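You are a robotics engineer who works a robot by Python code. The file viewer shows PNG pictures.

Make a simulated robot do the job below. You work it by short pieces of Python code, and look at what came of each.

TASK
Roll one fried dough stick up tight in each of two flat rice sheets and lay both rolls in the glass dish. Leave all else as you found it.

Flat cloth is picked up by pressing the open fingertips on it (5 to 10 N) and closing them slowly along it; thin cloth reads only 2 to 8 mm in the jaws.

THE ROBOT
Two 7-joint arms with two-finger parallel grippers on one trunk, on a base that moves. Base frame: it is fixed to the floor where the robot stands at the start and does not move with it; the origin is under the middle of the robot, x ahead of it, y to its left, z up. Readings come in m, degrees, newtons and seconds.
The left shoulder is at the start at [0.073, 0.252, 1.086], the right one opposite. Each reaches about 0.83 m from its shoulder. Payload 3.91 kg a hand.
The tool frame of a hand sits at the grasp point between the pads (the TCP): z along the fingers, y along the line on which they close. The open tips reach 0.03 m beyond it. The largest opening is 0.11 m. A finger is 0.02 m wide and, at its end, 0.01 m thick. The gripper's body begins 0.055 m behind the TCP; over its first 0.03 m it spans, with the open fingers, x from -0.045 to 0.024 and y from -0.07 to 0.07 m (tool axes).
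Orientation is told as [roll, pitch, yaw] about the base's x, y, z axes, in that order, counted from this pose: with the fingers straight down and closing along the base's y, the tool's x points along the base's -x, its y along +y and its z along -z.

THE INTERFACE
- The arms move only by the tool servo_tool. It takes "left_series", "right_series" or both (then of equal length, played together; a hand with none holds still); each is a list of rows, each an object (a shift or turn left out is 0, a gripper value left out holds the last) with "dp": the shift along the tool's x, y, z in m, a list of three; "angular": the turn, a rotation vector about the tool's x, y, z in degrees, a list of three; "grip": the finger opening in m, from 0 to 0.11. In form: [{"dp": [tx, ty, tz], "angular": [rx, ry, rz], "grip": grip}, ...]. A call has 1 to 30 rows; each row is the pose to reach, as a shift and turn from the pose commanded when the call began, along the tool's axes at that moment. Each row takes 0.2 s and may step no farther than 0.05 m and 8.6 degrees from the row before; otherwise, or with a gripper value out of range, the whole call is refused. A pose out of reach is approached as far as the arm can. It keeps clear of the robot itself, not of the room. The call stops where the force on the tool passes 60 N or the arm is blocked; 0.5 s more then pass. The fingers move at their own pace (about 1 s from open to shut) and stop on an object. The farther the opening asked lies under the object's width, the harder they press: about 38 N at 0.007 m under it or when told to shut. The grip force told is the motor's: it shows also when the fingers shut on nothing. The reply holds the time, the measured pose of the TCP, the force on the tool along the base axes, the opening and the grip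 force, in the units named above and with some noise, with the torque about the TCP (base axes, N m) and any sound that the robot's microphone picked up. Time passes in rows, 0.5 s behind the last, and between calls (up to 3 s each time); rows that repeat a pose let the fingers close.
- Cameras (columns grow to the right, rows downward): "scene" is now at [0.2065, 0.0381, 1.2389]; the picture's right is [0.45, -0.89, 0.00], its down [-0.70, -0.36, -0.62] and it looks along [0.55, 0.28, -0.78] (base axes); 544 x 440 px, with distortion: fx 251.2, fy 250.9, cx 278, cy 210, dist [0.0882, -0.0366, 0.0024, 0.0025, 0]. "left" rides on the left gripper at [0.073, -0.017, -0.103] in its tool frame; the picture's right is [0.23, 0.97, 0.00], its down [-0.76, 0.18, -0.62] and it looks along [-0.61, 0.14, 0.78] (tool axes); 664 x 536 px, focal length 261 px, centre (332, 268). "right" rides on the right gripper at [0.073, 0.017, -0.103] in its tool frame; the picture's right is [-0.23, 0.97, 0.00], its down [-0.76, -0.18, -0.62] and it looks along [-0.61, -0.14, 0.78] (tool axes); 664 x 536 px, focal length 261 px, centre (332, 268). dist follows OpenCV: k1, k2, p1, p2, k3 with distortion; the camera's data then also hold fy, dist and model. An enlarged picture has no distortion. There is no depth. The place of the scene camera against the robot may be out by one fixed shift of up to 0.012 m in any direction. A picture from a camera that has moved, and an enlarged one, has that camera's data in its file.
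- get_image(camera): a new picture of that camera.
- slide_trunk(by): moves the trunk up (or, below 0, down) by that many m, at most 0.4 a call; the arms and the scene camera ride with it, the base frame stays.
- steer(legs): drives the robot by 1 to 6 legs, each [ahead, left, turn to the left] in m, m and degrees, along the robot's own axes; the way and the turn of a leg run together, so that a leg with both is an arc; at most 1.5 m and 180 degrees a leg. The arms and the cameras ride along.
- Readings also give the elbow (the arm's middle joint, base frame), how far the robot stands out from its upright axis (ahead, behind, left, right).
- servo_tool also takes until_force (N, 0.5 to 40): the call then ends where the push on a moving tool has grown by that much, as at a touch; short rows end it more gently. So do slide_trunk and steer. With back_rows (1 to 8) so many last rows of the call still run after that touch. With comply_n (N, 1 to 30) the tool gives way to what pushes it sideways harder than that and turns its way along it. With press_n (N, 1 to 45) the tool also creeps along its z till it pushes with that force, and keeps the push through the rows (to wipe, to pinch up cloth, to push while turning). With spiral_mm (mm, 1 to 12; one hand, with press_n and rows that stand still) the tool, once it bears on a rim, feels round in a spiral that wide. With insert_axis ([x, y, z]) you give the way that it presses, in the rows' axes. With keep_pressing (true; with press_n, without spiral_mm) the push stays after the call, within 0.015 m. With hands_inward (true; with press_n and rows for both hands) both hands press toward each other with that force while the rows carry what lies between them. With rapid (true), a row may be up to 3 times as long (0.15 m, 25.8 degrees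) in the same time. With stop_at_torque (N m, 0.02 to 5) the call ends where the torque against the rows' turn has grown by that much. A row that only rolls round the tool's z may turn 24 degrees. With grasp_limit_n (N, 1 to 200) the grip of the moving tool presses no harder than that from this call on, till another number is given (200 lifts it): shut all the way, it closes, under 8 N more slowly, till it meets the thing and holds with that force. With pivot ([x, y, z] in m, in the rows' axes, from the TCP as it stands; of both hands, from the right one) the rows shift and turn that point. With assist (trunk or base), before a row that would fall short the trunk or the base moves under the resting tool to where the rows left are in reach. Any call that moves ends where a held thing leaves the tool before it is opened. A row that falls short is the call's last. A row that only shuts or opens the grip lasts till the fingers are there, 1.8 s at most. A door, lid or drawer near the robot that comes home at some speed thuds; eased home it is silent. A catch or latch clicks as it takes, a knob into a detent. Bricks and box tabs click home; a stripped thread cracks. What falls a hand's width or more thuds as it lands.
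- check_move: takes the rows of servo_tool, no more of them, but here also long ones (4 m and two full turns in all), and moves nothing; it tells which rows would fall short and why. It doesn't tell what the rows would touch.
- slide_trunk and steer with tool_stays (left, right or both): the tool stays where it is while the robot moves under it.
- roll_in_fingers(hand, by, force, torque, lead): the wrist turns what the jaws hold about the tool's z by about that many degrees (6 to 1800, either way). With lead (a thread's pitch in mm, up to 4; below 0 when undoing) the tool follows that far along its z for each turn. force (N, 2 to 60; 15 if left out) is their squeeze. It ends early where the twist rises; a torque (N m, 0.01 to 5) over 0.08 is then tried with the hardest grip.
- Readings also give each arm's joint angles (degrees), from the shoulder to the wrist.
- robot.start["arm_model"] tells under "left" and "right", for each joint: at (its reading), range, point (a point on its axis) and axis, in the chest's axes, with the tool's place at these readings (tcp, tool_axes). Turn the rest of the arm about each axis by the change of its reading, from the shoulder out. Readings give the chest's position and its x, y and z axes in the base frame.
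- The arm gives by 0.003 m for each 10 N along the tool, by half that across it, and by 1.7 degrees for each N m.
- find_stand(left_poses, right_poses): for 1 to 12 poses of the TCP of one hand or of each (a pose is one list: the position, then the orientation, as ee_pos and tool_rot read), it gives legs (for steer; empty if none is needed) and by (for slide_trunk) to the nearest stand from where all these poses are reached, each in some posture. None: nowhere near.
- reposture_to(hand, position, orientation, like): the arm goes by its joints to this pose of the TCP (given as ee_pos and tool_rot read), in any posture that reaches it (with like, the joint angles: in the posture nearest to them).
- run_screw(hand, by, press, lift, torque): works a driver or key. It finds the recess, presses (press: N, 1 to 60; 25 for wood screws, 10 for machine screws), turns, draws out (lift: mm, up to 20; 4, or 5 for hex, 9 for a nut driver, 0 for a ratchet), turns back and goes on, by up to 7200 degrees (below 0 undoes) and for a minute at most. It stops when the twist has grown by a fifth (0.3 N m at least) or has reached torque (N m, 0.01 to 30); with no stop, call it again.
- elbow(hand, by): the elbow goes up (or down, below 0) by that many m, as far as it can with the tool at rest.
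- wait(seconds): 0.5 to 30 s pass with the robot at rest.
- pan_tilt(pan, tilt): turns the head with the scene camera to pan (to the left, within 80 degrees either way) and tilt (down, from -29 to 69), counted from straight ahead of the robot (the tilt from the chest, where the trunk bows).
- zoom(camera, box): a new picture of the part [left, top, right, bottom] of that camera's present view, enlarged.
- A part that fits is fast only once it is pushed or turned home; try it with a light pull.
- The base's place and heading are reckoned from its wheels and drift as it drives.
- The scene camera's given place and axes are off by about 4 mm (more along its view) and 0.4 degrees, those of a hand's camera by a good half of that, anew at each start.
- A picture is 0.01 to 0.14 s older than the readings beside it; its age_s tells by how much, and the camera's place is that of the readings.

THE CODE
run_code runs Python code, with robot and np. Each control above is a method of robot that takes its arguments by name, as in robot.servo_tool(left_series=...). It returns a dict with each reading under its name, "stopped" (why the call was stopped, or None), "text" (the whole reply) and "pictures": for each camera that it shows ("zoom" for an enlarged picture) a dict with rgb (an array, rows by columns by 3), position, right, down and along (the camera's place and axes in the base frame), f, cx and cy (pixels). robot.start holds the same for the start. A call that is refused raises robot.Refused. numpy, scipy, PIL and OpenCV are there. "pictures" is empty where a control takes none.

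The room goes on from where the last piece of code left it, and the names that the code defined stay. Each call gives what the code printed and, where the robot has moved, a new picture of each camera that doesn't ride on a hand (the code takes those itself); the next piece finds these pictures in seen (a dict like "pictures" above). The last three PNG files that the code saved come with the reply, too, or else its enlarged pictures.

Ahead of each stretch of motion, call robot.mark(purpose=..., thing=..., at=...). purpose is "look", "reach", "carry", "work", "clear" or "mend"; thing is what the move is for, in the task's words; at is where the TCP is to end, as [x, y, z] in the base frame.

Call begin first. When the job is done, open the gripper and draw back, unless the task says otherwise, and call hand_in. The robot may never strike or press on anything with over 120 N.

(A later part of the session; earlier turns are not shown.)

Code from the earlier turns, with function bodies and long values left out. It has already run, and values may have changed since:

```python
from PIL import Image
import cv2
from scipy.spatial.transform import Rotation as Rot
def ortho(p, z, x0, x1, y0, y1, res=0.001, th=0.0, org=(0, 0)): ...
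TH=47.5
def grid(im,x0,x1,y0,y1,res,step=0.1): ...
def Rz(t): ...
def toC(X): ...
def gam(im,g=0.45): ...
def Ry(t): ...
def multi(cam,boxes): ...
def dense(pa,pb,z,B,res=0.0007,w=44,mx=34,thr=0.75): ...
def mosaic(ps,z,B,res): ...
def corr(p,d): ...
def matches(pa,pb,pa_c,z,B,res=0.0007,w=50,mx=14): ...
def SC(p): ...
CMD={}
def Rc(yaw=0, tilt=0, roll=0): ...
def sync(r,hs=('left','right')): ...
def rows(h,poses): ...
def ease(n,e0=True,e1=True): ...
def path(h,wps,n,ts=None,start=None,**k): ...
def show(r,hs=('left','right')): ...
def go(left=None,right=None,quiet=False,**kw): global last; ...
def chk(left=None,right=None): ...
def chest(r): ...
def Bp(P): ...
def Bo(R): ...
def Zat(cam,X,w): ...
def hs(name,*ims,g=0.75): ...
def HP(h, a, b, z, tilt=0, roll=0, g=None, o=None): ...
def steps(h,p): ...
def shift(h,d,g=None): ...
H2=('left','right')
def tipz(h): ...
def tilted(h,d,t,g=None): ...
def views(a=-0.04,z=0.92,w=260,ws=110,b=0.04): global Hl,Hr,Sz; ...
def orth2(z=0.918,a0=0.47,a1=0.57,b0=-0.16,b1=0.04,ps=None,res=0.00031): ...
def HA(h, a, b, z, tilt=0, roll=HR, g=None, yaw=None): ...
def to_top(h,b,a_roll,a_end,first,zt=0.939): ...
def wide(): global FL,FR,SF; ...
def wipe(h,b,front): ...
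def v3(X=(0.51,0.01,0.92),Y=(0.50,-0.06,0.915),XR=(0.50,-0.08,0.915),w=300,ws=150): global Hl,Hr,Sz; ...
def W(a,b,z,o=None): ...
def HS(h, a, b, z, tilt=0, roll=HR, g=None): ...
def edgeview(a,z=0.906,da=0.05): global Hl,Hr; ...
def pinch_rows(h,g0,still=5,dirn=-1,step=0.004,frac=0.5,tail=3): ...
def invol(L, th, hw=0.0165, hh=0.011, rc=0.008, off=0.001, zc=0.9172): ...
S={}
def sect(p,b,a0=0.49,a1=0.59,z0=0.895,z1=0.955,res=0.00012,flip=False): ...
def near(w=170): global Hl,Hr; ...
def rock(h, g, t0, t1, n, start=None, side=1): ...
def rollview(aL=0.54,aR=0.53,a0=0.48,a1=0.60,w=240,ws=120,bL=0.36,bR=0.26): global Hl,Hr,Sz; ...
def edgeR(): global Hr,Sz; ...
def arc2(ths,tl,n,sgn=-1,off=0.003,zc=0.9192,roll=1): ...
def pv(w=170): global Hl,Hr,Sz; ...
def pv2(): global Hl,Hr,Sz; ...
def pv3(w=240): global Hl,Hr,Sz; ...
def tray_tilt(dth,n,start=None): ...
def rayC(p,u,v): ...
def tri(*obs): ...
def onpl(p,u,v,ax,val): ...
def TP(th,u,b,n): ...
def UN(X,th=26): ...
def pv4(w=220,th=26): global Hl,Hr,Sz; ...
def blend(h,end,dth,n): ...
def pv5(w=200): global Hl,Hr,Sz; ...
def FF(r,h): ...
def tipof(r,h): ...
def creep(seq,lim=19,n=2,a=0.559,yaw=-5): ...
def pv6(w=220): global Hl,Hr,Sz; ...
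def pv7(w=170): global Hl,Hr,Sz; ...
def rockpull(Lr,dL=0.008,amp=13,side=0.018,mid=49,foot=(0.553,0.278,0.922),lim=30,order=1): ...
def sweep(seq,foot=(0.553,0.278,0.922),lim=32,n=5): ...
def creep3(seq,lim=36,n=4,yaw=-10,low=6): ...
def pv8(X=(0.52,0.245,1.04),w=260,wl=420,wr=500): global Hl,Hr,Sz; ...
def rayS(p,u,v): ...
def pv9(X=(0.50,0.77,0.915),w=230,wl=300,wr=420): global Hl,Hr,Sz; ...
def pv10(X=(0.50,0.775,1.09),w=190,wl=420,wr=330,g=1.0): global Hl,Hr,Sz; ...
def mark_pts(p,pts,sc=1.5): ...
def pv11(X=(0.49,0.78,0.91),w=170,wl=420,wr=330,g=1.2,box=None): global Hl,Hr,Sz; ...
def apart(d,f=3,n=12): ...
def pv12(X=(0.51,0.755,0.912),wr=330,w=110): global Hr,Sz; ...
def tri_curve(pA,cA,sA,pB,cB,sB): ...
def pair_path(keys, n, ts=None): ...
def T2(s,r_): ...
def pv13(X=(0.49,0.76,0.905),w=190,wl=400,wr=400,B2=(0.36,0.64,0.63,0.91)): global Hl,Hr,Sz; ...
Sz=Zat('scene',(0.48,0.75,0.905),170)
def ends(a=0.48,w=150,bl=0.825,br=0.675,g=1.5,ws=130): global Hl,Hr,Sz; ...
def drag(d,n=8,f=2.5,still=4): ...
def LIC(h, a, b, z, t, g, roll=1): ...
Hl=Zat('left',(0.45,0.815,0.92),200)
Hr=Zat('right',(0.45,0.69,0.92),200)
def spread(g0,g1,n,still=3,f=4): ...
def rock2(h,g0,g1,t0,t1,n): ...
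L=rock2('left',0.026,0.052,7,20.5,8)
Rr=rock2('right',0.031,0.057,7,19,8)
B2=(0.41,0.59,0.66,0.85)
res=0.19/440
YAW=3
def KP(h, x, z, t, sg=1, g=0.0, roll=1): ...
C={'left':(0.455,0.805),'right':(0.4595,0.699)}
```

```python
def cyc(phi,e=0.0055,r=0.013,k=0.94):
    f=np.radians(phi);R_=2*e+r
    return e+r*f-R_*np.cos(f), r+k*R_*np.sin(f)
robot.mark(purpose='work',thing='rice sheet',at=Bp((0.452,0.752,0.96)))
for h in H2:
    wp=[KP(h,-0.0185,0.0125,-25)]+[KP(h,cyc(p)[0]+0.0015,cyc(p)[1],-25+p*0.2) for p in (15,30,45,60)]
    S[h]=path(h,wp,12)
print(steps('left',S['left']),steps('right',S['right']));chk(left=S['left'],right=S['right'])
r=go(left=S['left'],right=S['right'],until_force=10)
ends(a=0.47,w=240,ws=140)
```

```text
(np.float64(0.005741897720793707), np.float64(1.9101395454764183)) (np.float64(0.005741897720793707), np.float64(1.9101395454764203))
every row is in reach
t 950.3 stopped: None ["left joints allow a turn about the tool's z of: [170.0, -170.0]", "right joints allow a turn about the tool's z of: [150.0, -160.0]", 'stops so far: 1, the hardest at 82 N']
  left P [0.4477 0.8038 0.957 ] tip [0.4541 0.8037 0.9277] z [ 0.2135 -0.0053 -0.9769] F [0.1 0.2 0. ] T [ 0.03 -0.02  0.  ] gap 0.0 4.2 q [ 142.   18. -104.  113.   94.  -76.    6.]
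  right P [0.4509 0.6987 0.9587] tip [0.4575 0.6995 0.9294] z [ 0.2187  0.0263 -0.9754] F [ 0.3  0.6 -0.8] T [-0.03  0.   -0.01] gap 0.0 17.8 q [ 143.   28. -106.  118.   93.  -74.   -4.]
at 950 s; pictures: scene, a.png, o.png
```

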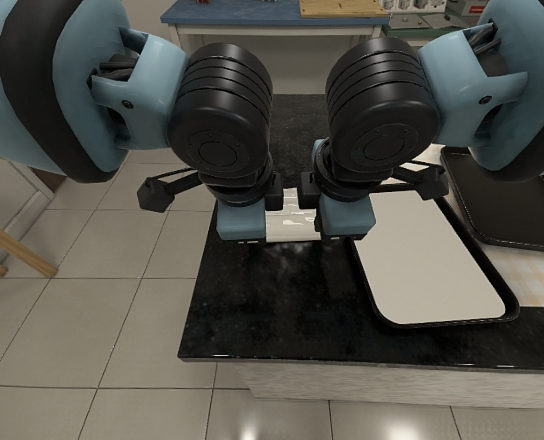

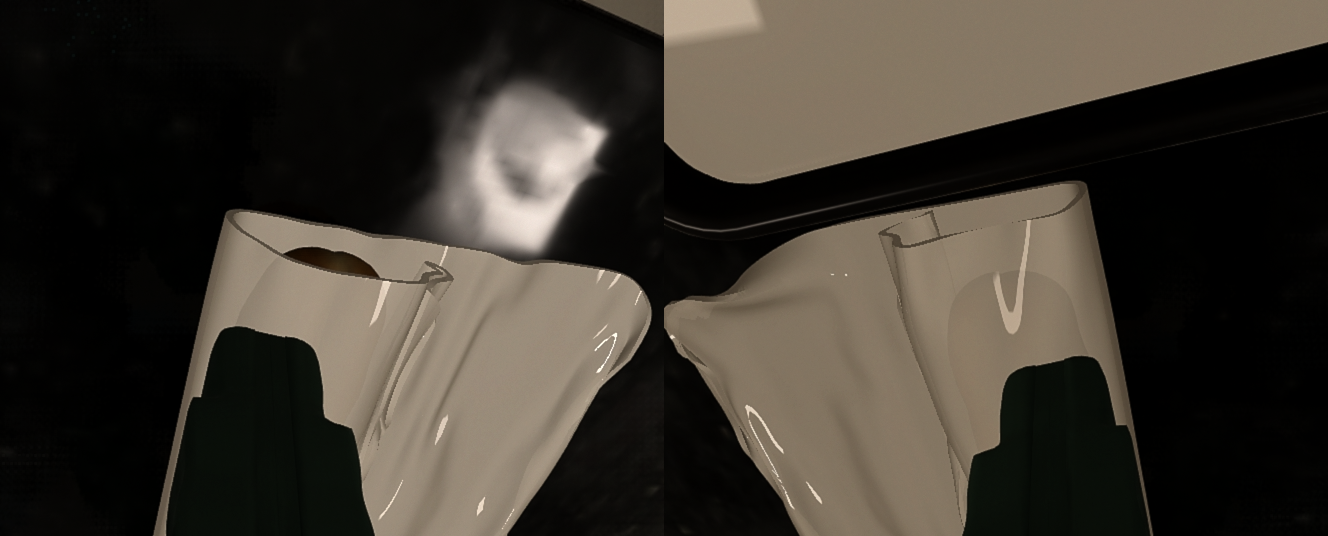

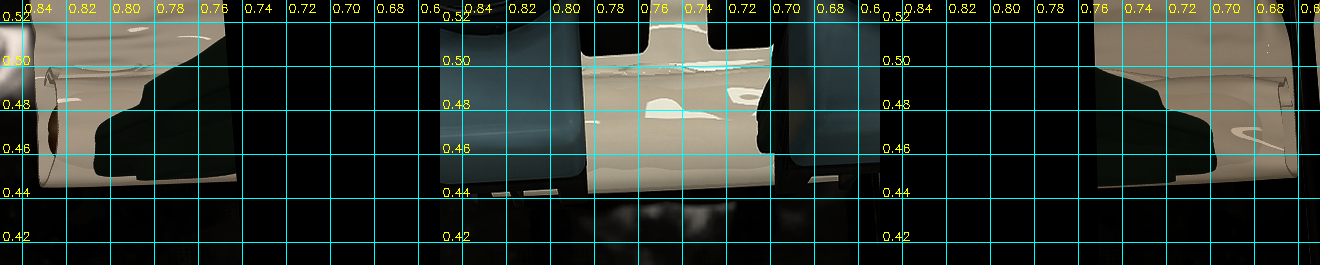

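```python
robot.mark(purpose='mend',thing='rice sheet',at=Bp((0.505,0.75,0.975)))
L=path('left',[HA('left',0.455,0.806,0.945,tilt=-10,roll=2,g=0.01),HA('left',0.46,0.875,0.965,tilt=0,roll=8,g=0.03)],14)
Rr=path('right',[HA('right',0.46,0.70,0.945,tilt=-8,roll=1,g=0.01),HA('right',0.492,0.75,0.948,tilt=24,roll=0,g=0.03)],14)
print(steps('left',L),steps('right',Rr));chk(left=L,right=Rr);r=go(left=L,right=Rr)
ends(a=0.48,w=260,ws=140,bl=0.80,br=0.70)
B2=(0.42,0.59,0.66,0.85);res=0.19/440
Image.fromarray(np.hstack([grid(gam(ortho(p,0.913,*B2,res,TH),1.3),*B2,res,0.02) for p in (Hl,Sz,Hr)])).save('o.png')
hs('b.png',cv2.resize(Sz['rgb'],None,fx=1.8,fy=1.8,interpolation=cv2.INTER_CUBIC),g=1.3)
```

```text
(np.float64(0.011644643864113187), np.float64(1.5791597415391556)) (np.float64(0.010091766550769266), np.float64(3.6498148025733372))
every row is in reach
t 953.4 stopped: None ["left joints allow a turn about the tool's z of: [160.0, -200.0]", "right joints allow a turn about the tool's z of: [220.0, -140.0]", 'stops so far: 1, the hardest at 82 N']
  left P [0.4605 0.8797 0.9927] tip [0.4605 0.8757 0.963 ] z [ 0.     -0.1342 -0.991 ] F [-0.5  0.1 -0.1] T [ 0.01  0.04 -0.01] gap 0.029 0.0 q [139.  35. -98. 110. 107. -80. -13.]
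  right P [0.5045 0.7507 0.9726] tip [0.4921 0.75   0.9453] z [-0.4125 -0.0215 -0.9107] F [-0.6 -1.1  0.6] T [-0.   -0.04  0.02] gap 0.03 0.0 q [ 131.    8. -100.   69.  124. -100.  -33.]
at 953 s; pictures: scene, a.png, o.png, b.png
```

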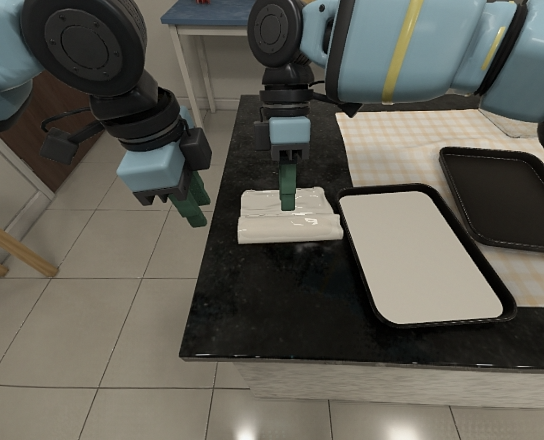

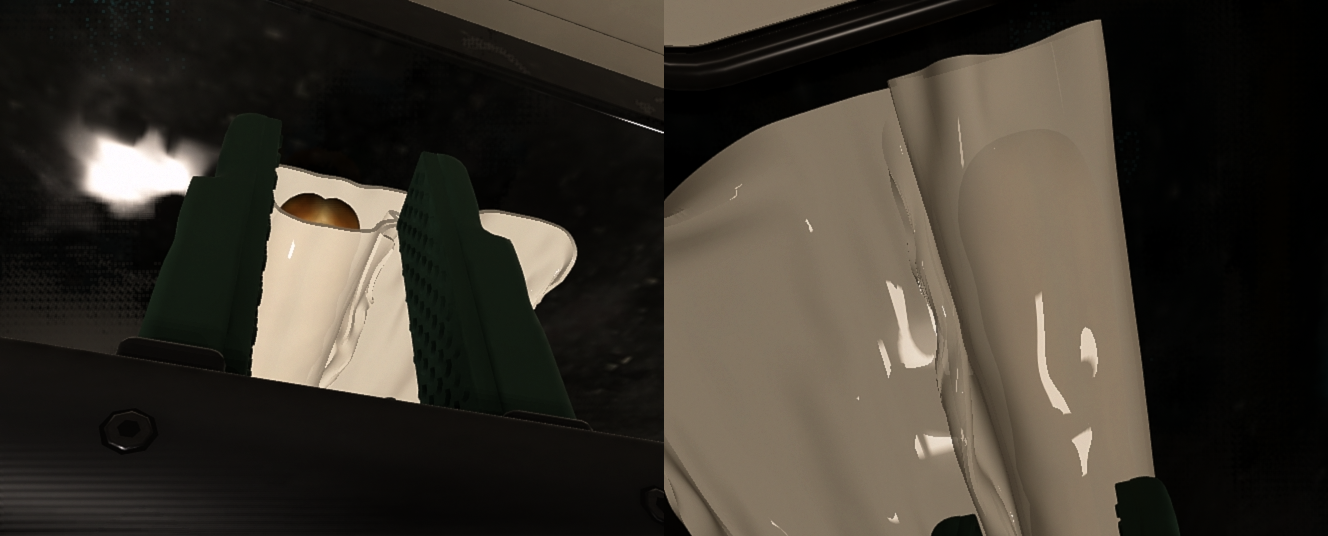

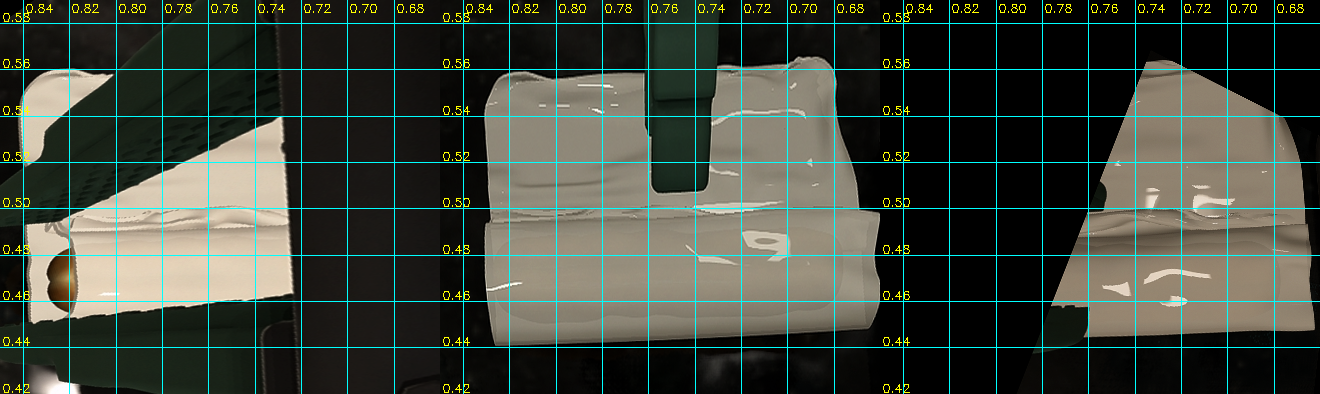

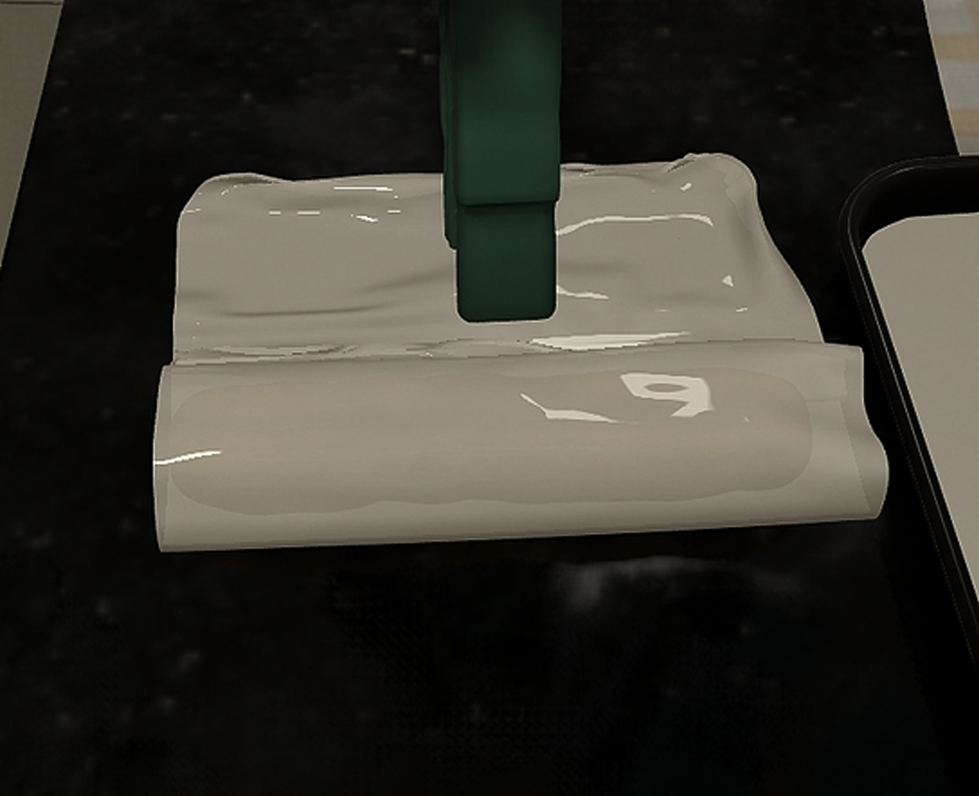

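```python
X=(0.495,0.75,0.91)
Hr=Zat('right',X,170);Hl=Zat('left',X,90);Sz=Zat('scene',X,50)
hs('a.png',Hl,Hr,g=1.5);hs('b.png',Sz,g=1.5)
B2=(0.47,0.52,0.72,0.78);res=0.06/440
Image.fromarray(np.hstack([grid(gam(ortho(p,0.910,*B2,res,TH),1.5),*B2,res,0.01) for p in (Hl,Sz,Hr)])).save('o.png')
print(toC(Hl['position']),toC(Hr['position']))
```

```text
[0.4409 0.9638 1.0841] [0.5346 0.6784 1.0728]
at 953 s; pictures: a.png, b.png, o.png
```

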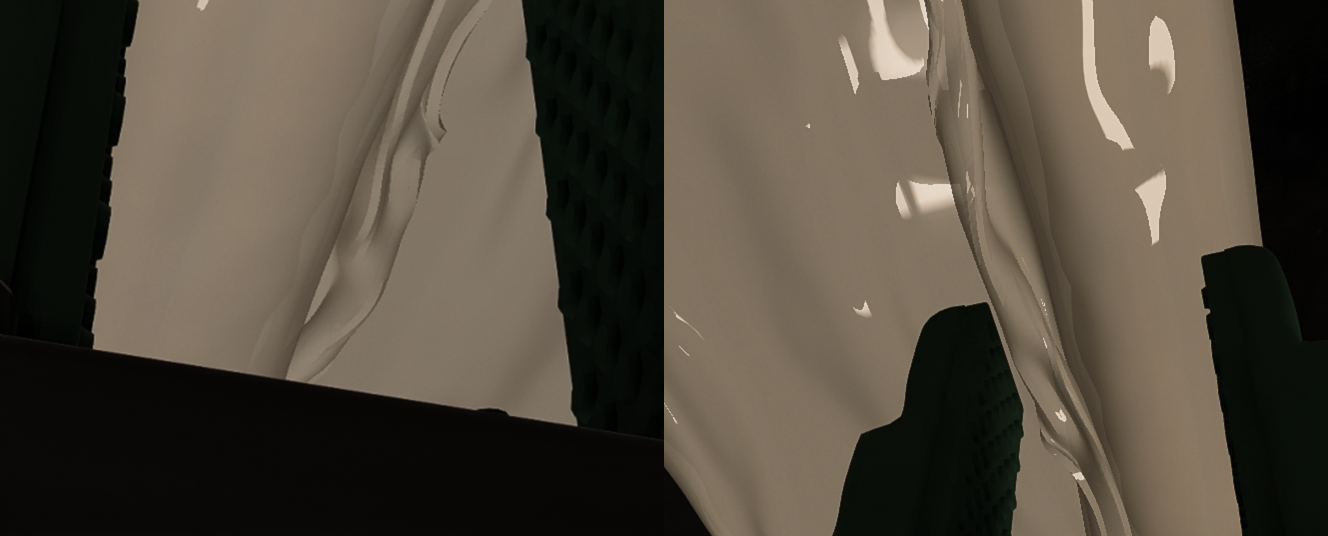

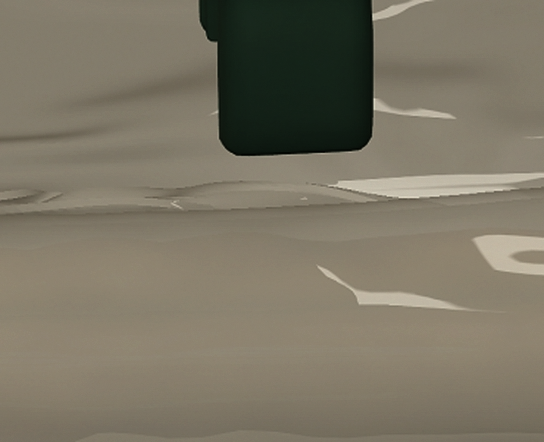

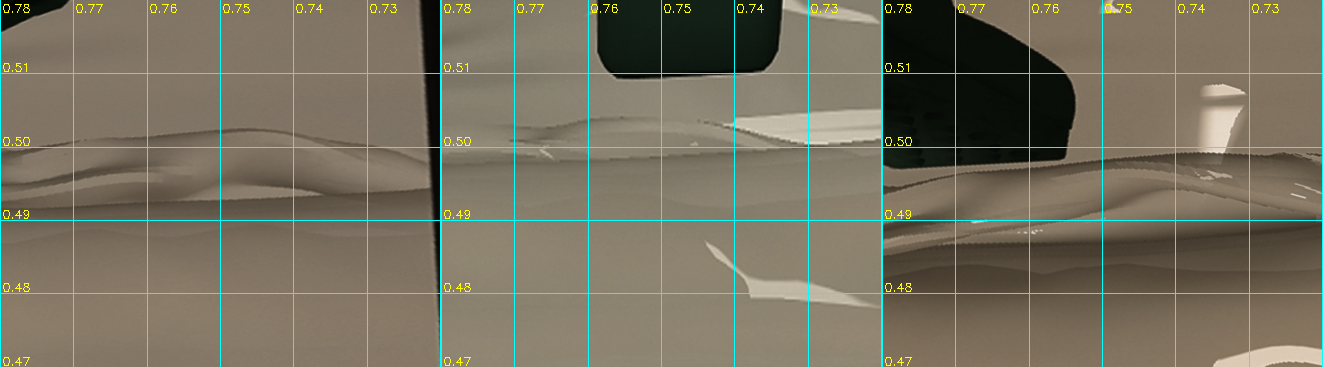

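```python
def FIC(h,a,b,z,t,g,roll=0):
    y=np.array([np.cos(np.radians(t)),-np.sin(np.radians(t))])
    return HA(h,a-y[0]*g/2,b,z-y[1]*g/2,tilt=t,roll=roll,g=g)
t=36;b=0.75
Rr=path('right',[FIC('right',0.511,b,0.92,t,0.034),FIC('right',0.504,b,0.9102,t,0.034)],8)
K=[(0.499,0.910,0.034),(0.495,0.9105,0.031),(0.493,0.9135,0.027),(0.492,0.9165,0.022),(0.4905,0.9195,0.017),(0.489,0.9225,0.012),(0.4875,0.9255,0.007)]
Rr+=[FIC('right',a,b,z,t,g) for a,z,g in K];e=FIC('right',0.4865,b,0.9275,t,0.004);Rr+=[(e[0],e[1],0.0)]*3
print(steps('right',Rr));chk(right=Rr);r=go(right=Rr)
X=(0.485,0.75,0.92)
Hr=Zat('right',X,260);Hl=Zat('left',X,200);Sz=Zat('scene',X,130)
hs('a.png',Hl,Hr,g=1.5);hs('b.png',Sz,g=1.3)
```

```text
(np.float64(0.0074445303782464155), np.float64(3.4513841024446865))
every row is in reach
t 957.1 stopped: None ["right joints allow a turn about the tool's z of: [220.0, -140.0]", 'stops so far: 1, the hardest at 82 N']
  right P [0.5042 0.752  0.9519] tip [0.4865 0.7512 0.9277] z [-0.5913 -0.0285 -0.8059] F [ 1.1 -0.8 -0.8] T [ 0.01 -0.02 -0.01] gap 0.0 6.6 q [ 125.    3. -101.   57.  129. -108.  -38.]
at 957 s; pictures: scene, a.png, b.png
```

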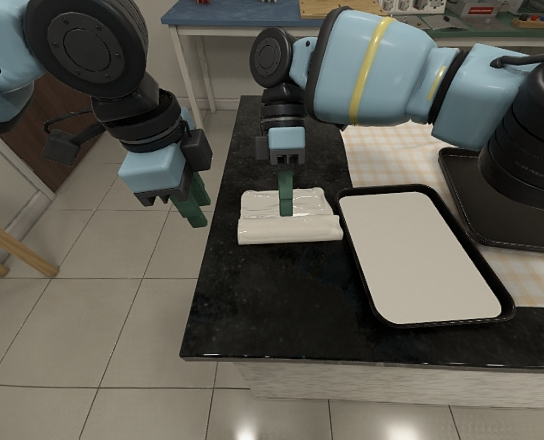

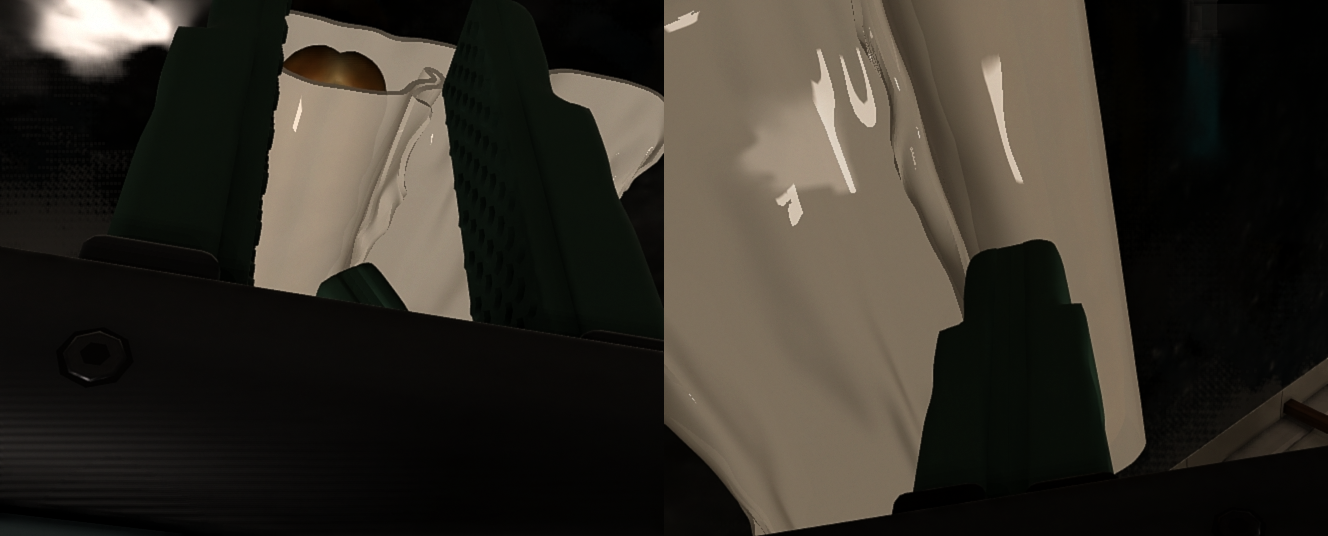

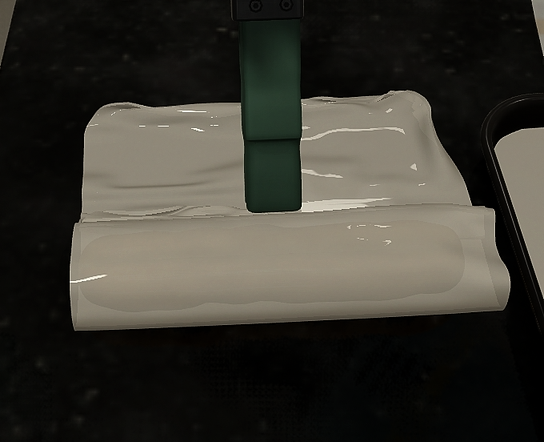

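```python
B2=(0.42,0.52,0.66,0.85);res=0.19/660
Hl=Zat('left',(0.47,0.79,0.913),220)
Image.fromarray(np.hstack([grid(gam(ortho(p,0.913,*B2,res,TH),1.5),*B2,res,0.01) for p in (Hl,Sz)])).save('o.png')
```

```text
at 957 s; pictures: o.png
```

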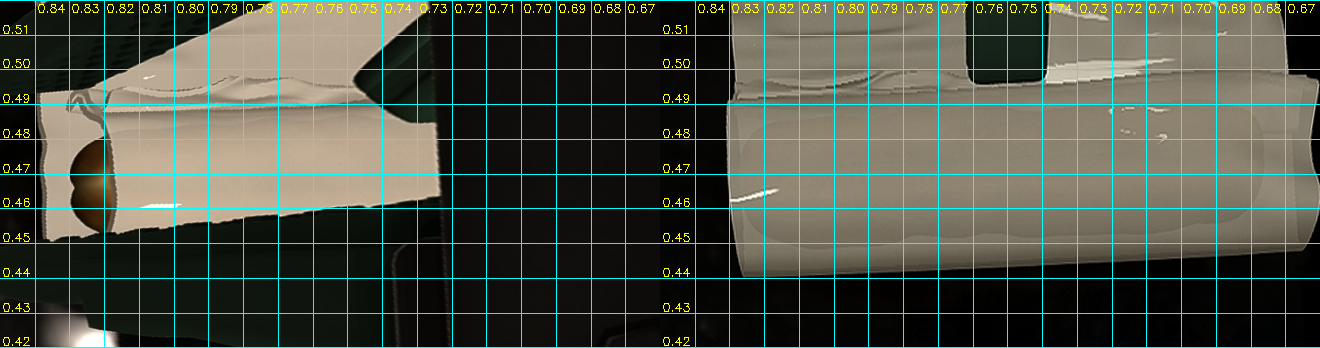

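```python
YAW=2
Rr=path('right',[HA('right',0.482,0.75,0.938,tilt=22,roll=0,g=0.012),HA('right',0.4695,0.75,0.934,tilt=0,roll=0,g=0.021)],9)
chk(right=Rr);r=go(right=Rr,quiet=True)
r=go(right=path('right',[HA('right',0.4695,0.75,0.922,tilt=0,roll=0)],5),until_force=2.5)
r=go(right=pinch_rows('right',0.021,still=3,dirn=1,frac=0.0,step=0.0035),press_n=4)
X=(0.475,0.75,0.92)
Hr=Zat('right',X,300);Hl=Zat('left',(0.47,0.79,0.913),220);Sz=Zat('scene',X,130)
hs('a.png',Hl,Hr,g=1.5);hs('b.png',Sz,g=1.3)
```

```text
every row is in reach
t 960.6 stopped: stopped in row 4 (right hand): the force on the tool changed by as much as was asked; the commanded pose now lies on the row's line, as far along as the tool got ["right joints allow a turn about the tool's z of: [210.0, -160.0]", 'stops so far: 1, the hardest at 82 N', "stopped in row 4 (right hand): the force on the tool changed by as much as was asked; the commanded pose now lies on the row's line, as far along as the tool got"]
  right P [0.4704 0.7497 0.9563] tip [0.4702 0.7497 0.9263] z [-0.0052 -0.0002 -1.    ] F [ 0.  -0.5  2. ] T [-0.01 -0.02  0.01] gap 0.0202 0.0 q [ 136.   16. -103.   99.  105.  -80.  -13.]
t 964.2 stopped: None ["right joints allow a turn about the tool's z of: [210.0, -160.0]", 'stops so far: 1, the hardest at 82 N']
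  right P [0.4702 0.7497 0.9564] tip [0.4701 0.7497 0.9264] z [-0.0034 -0.0019 -1.    ] F [0.1 0.2 3.1] T [ 0.01 -0.   -0.02] gap 0.0032 15.4 q [ 136.   16. -103.   99.  105.  -80.  -12.]
at 964 s; pictures: scene, a.png, b.png
```

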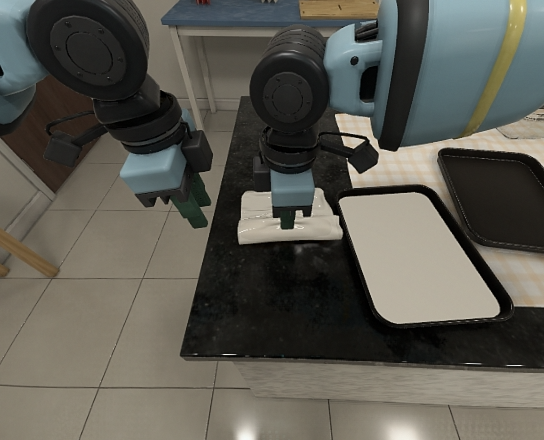

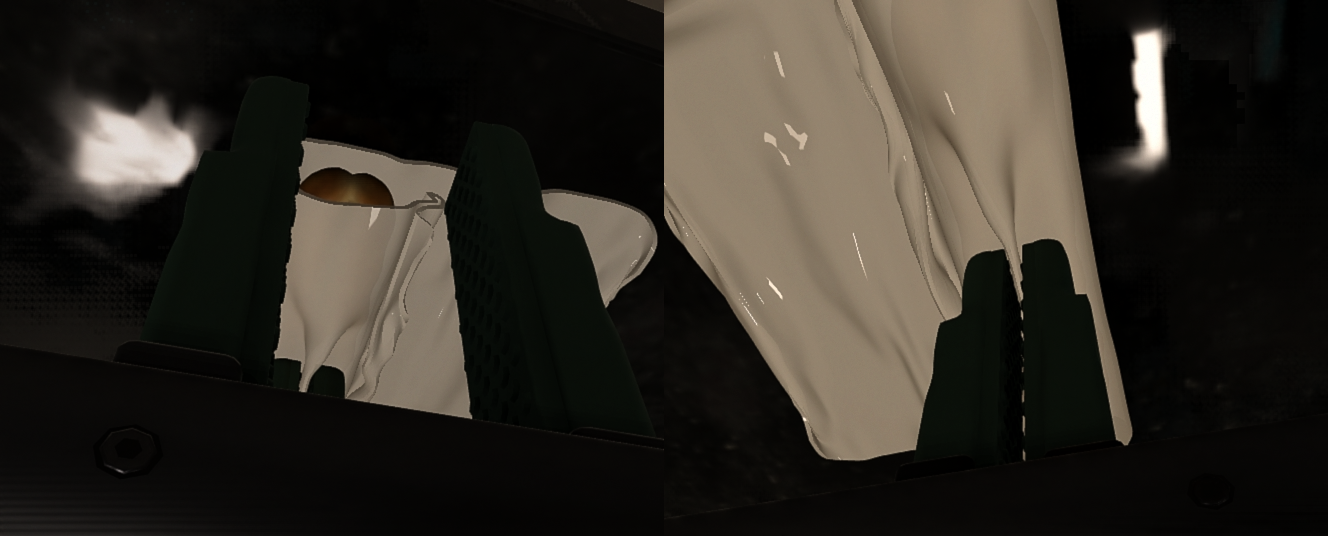

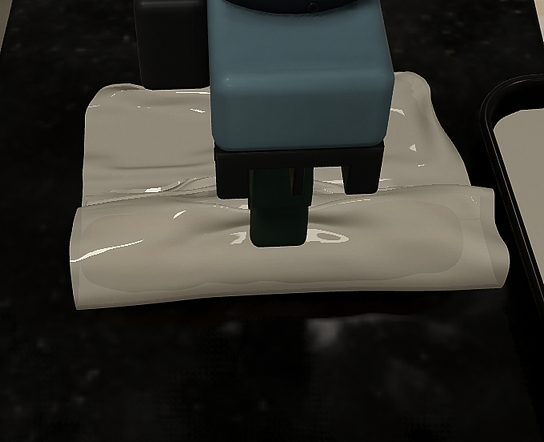

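```python
Rr=path('right',[HA('right',0.466,0.75,0.936,tilt=0,roll=0),HA('right',0.452,0.75,0.938,tilt=-4,roll=0),HA('right',0.437,0.749,0.932,tilt=-8,roll=0)],10)
chk(right=Rr);r=go(right=Rr)
X=(0.465,0.75,0.92)
Hr=Zat('right',(0.465,0.72,0.92),330);Hl=Zat('left',(0.465,0.79,0.913),220);Sz=Zat('scene',X,130)
hs('a.png',Hl,Hr,g=1.5);hs('b.png',Sz,g=1.3)
B2=(0.40,0.52,0.66,0.85);res=0.19/440
Image.fromarray(np.hstack([grid(gam(ortho(p,0.92,*B2,res,TH),1.5),*B2,res,0.02) for p in (Hl,Sz,Hr)])).save('o.png')
```

```text
every row is in reach
t 966.6 stopped: None ["right joints allow a turn about the tool's z of: [180.0, -170.0]", 'stops so far: 1, the hardest at 82 N']
  right P [0.4331 0.7506 0.9614] tip [0.4371 0.7507 0.9317] z [ 0.1322  0.0031 -0.9912] F [ 0.4 -0.7  0.2] T [0.02 0.03 0.01] gap 0.0032 15.6 q [ 140.   18. -103.  112.   98.  -77.   -0.]
at 967 s; pictures: scene, a.png, b.png, o.png
```

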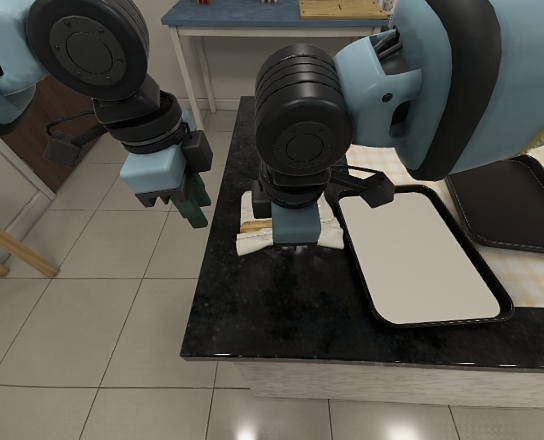

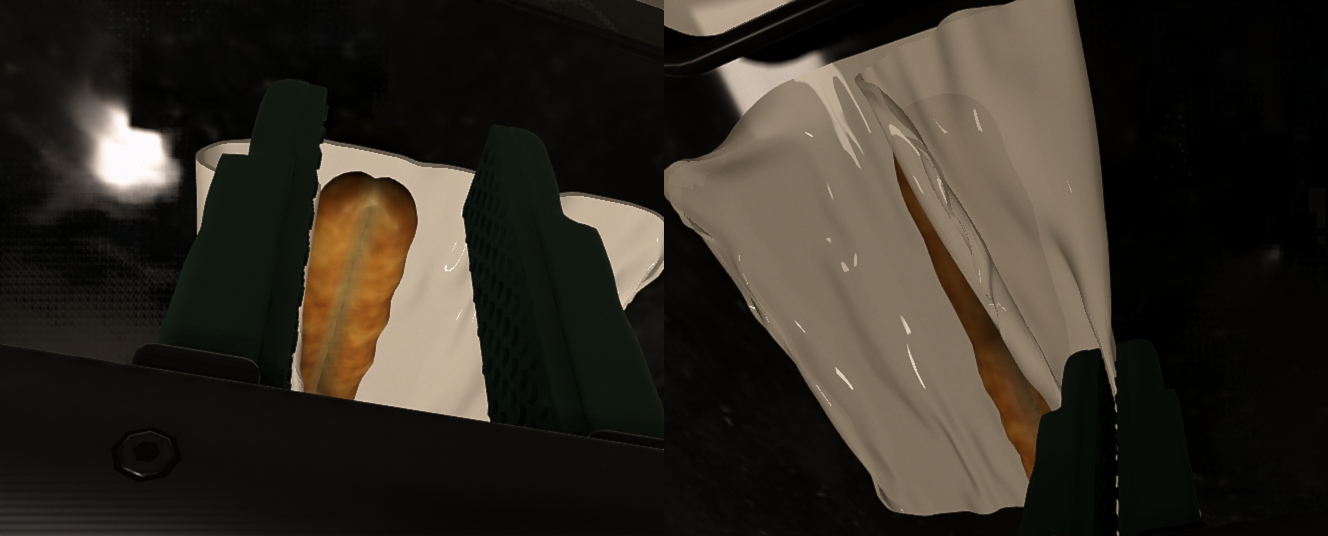

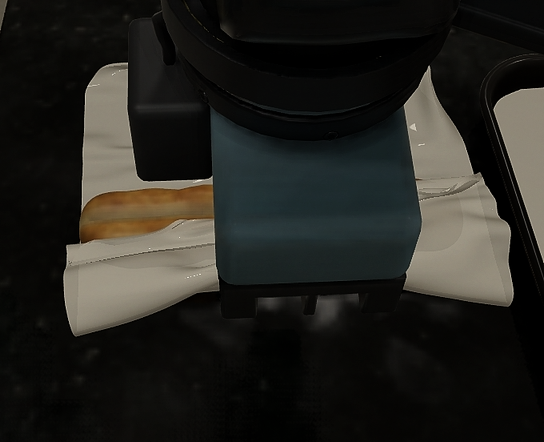

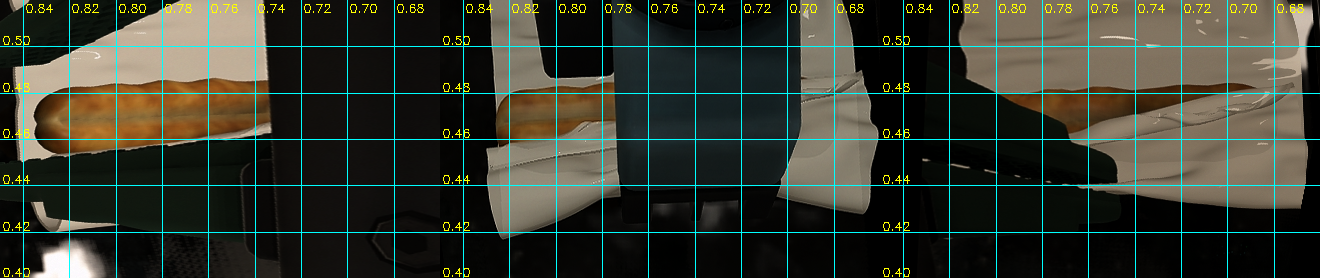

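```python
Rr=path('right',[HA('right',0.438,0.75,0.937,tilt=-14,roll=0,yaw=-8),HA('right',0.445,0.75,0.933,tilt=-8,roll=0,yaw=-16)],8)
chk(right=Rr);r=go(right=Rr)
def look3(a=0.465,z=0.92,a0=0.40,a1=0.52):
    global Hr,Hl,Sz
    Hr=Zat('right',(a,0.72,0.92),330);Hl=Zat('left',(a,0.79,0.913),240);Sz=Zat('scene',(a,0.75,0.92),130)
    hs('a.png',Hl,Hr,g=1.5);hs('b.png',Sz,g=1.3)
    B2=(a0,a1,0.66,0.85);res=0.19/440
    Image.fromarray(np.hstack([grid(gam(ortho(p,z,*B2,res,TH),1.5),*B2,res,0.02) for p in (Hl,Sz,Hr)])).save('o.png')
look3()
```

```text
every row is in reach
t 968.5 stopped: None ["right joints allow a turn about the tool's z of: [170.0, -190.0]", 'stops so far: 1, the hardest at 82 N']
  right P [0.4407 0.7522 0.9617] tip [0.4448 0.751  0.932 ] z [ 0.1362 -0.0424 -0.9898] F [-0.1  0.7  0.5] T [-0.   -0.01  0.01] gap 0.0032 15.3 q [ 140.   16. -104.  110.   99.  -79.   17.]
at 969 s; pictures: scene, a.png, b.png, o.png
```

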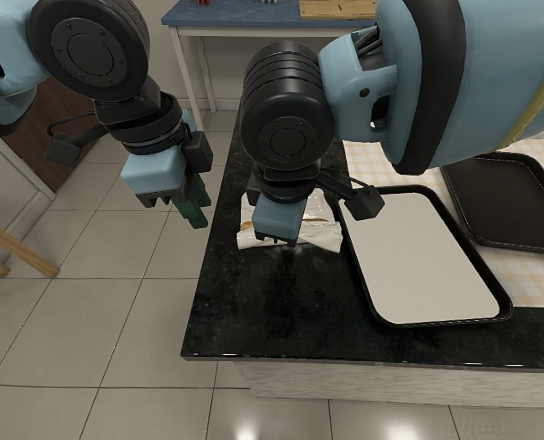

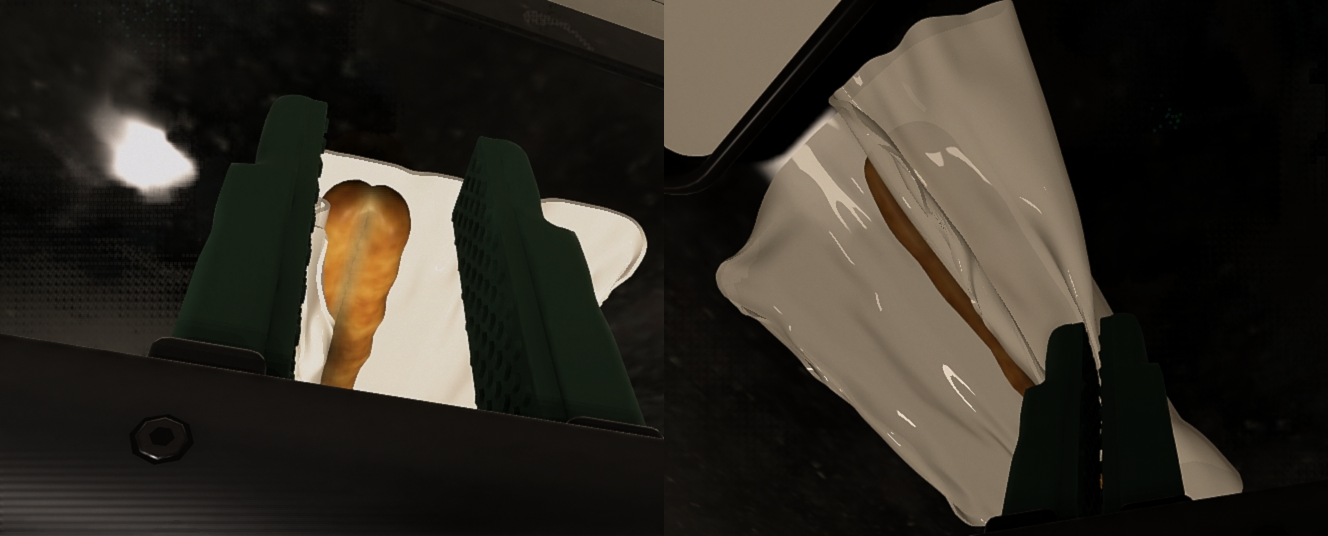

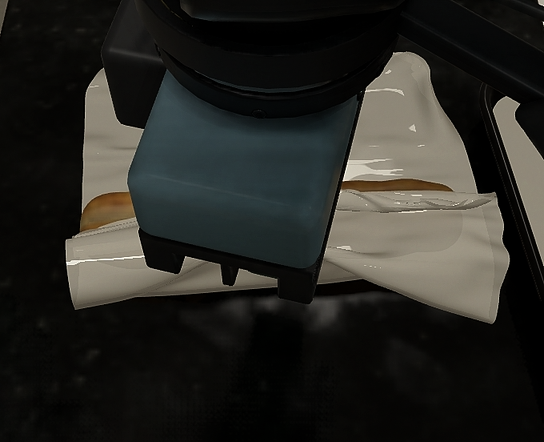

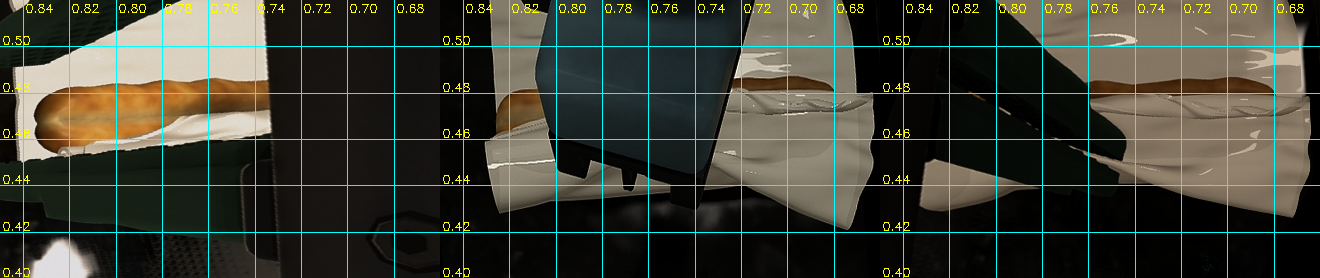

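```python
Rr=path('right',[HA('right',0.438,0.75,0.944,tilt=-28,roll=8,yaw=-14),HA('right',0.448,0.751,0.946,tilt=-30,roll=10,yaw=-16),HA('right',0.451,0.751,0.934,tilt=-12,roll=0,yaw=-14)],14)
print(steps('right',Rr));chk(right=Rr);r=go(right=Rr)
look3()
```

```text
(np.float64(0.008369962570007201), np.float64(5.078026100352365))
every row is in reach
t 971.6 stopped: None ["right joints allow a turn about the tool's z of: [160.0, -190.0]", 'stops so far: 1, the hardest at 82 N']
  right P [0.4453 0.7537 0.9619] tip [0.4514 0.7522 0.9326] z [ 0.2036 -0.05   -0.9778] F [ 0.1 -0.4 -0.5] T [-0.   -0.03  0.  ] gap 0.0032 15.6 q [ 143.   15. -106.  111.   96.  -77.   17.]
at 972 s; pictures: scene, a.png, b.png, o.png
```

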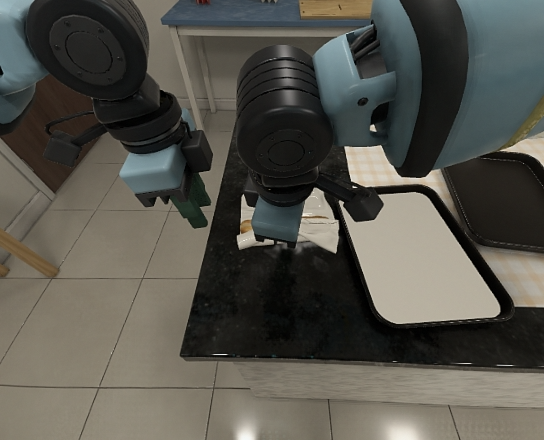

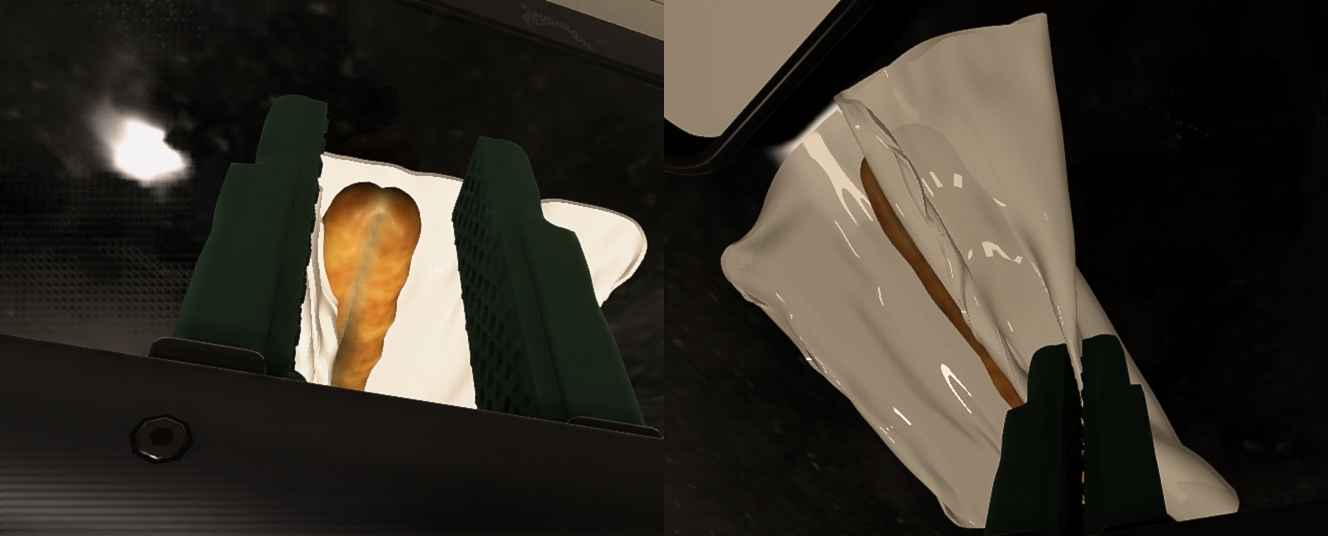

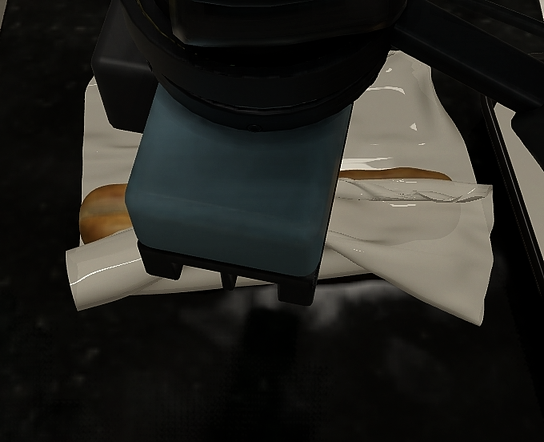

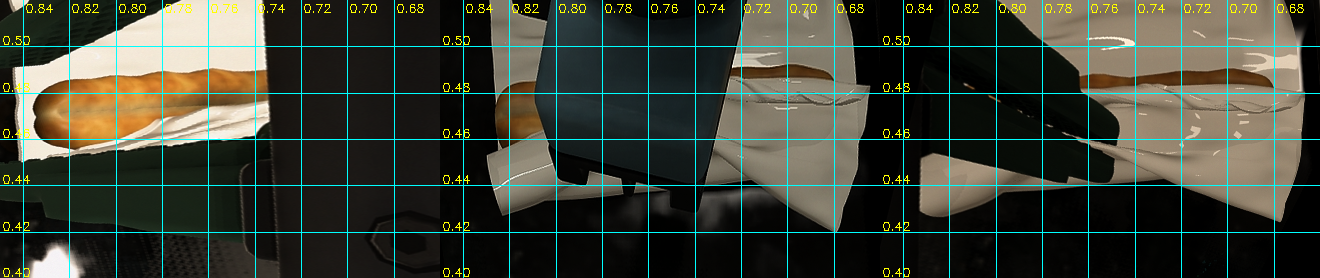

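```python
e=HA('right',0.404,0.752,0.911,tilt=-25,roll=0,yaw=2)
Rr=path('right',[HA('right',0.437,0.752,0.942,tilt=-22,roll=0,yaw=-6),HA('right',0.414,0.752,0.93,tilt=-28,roll=0,yaw=0),e],14)
print(steps('right',Rr));chk(right=Rr);r=go(right=Rr)
look3(a=0.45,z=0.912,a0=0.38,a1=0.52)
```

```text
(np.float64(0.009985446042044195), np.float64(3.00706973132318))
every row is in reach
t 974.8 stopped: None ["right joints allow a turn about the tool's z of: [150.0, -200.0]", 'stops so far: 1, the hardest at 82 N']
  right P [0.3912 0.7516 0.9377] tip [0.4039 0.752  0.9105] z [ 0.4224  0.0132 -0.9063] F [ 0.8  1.2 -0.1] T [ 0.04 -0.04 -0.03] gap 0.0032 15.3 q [ 145.   13. -109.  129.   77.  -74.   26.]
at 975 s; pictures: scene, a.png, b.png, o.png
```

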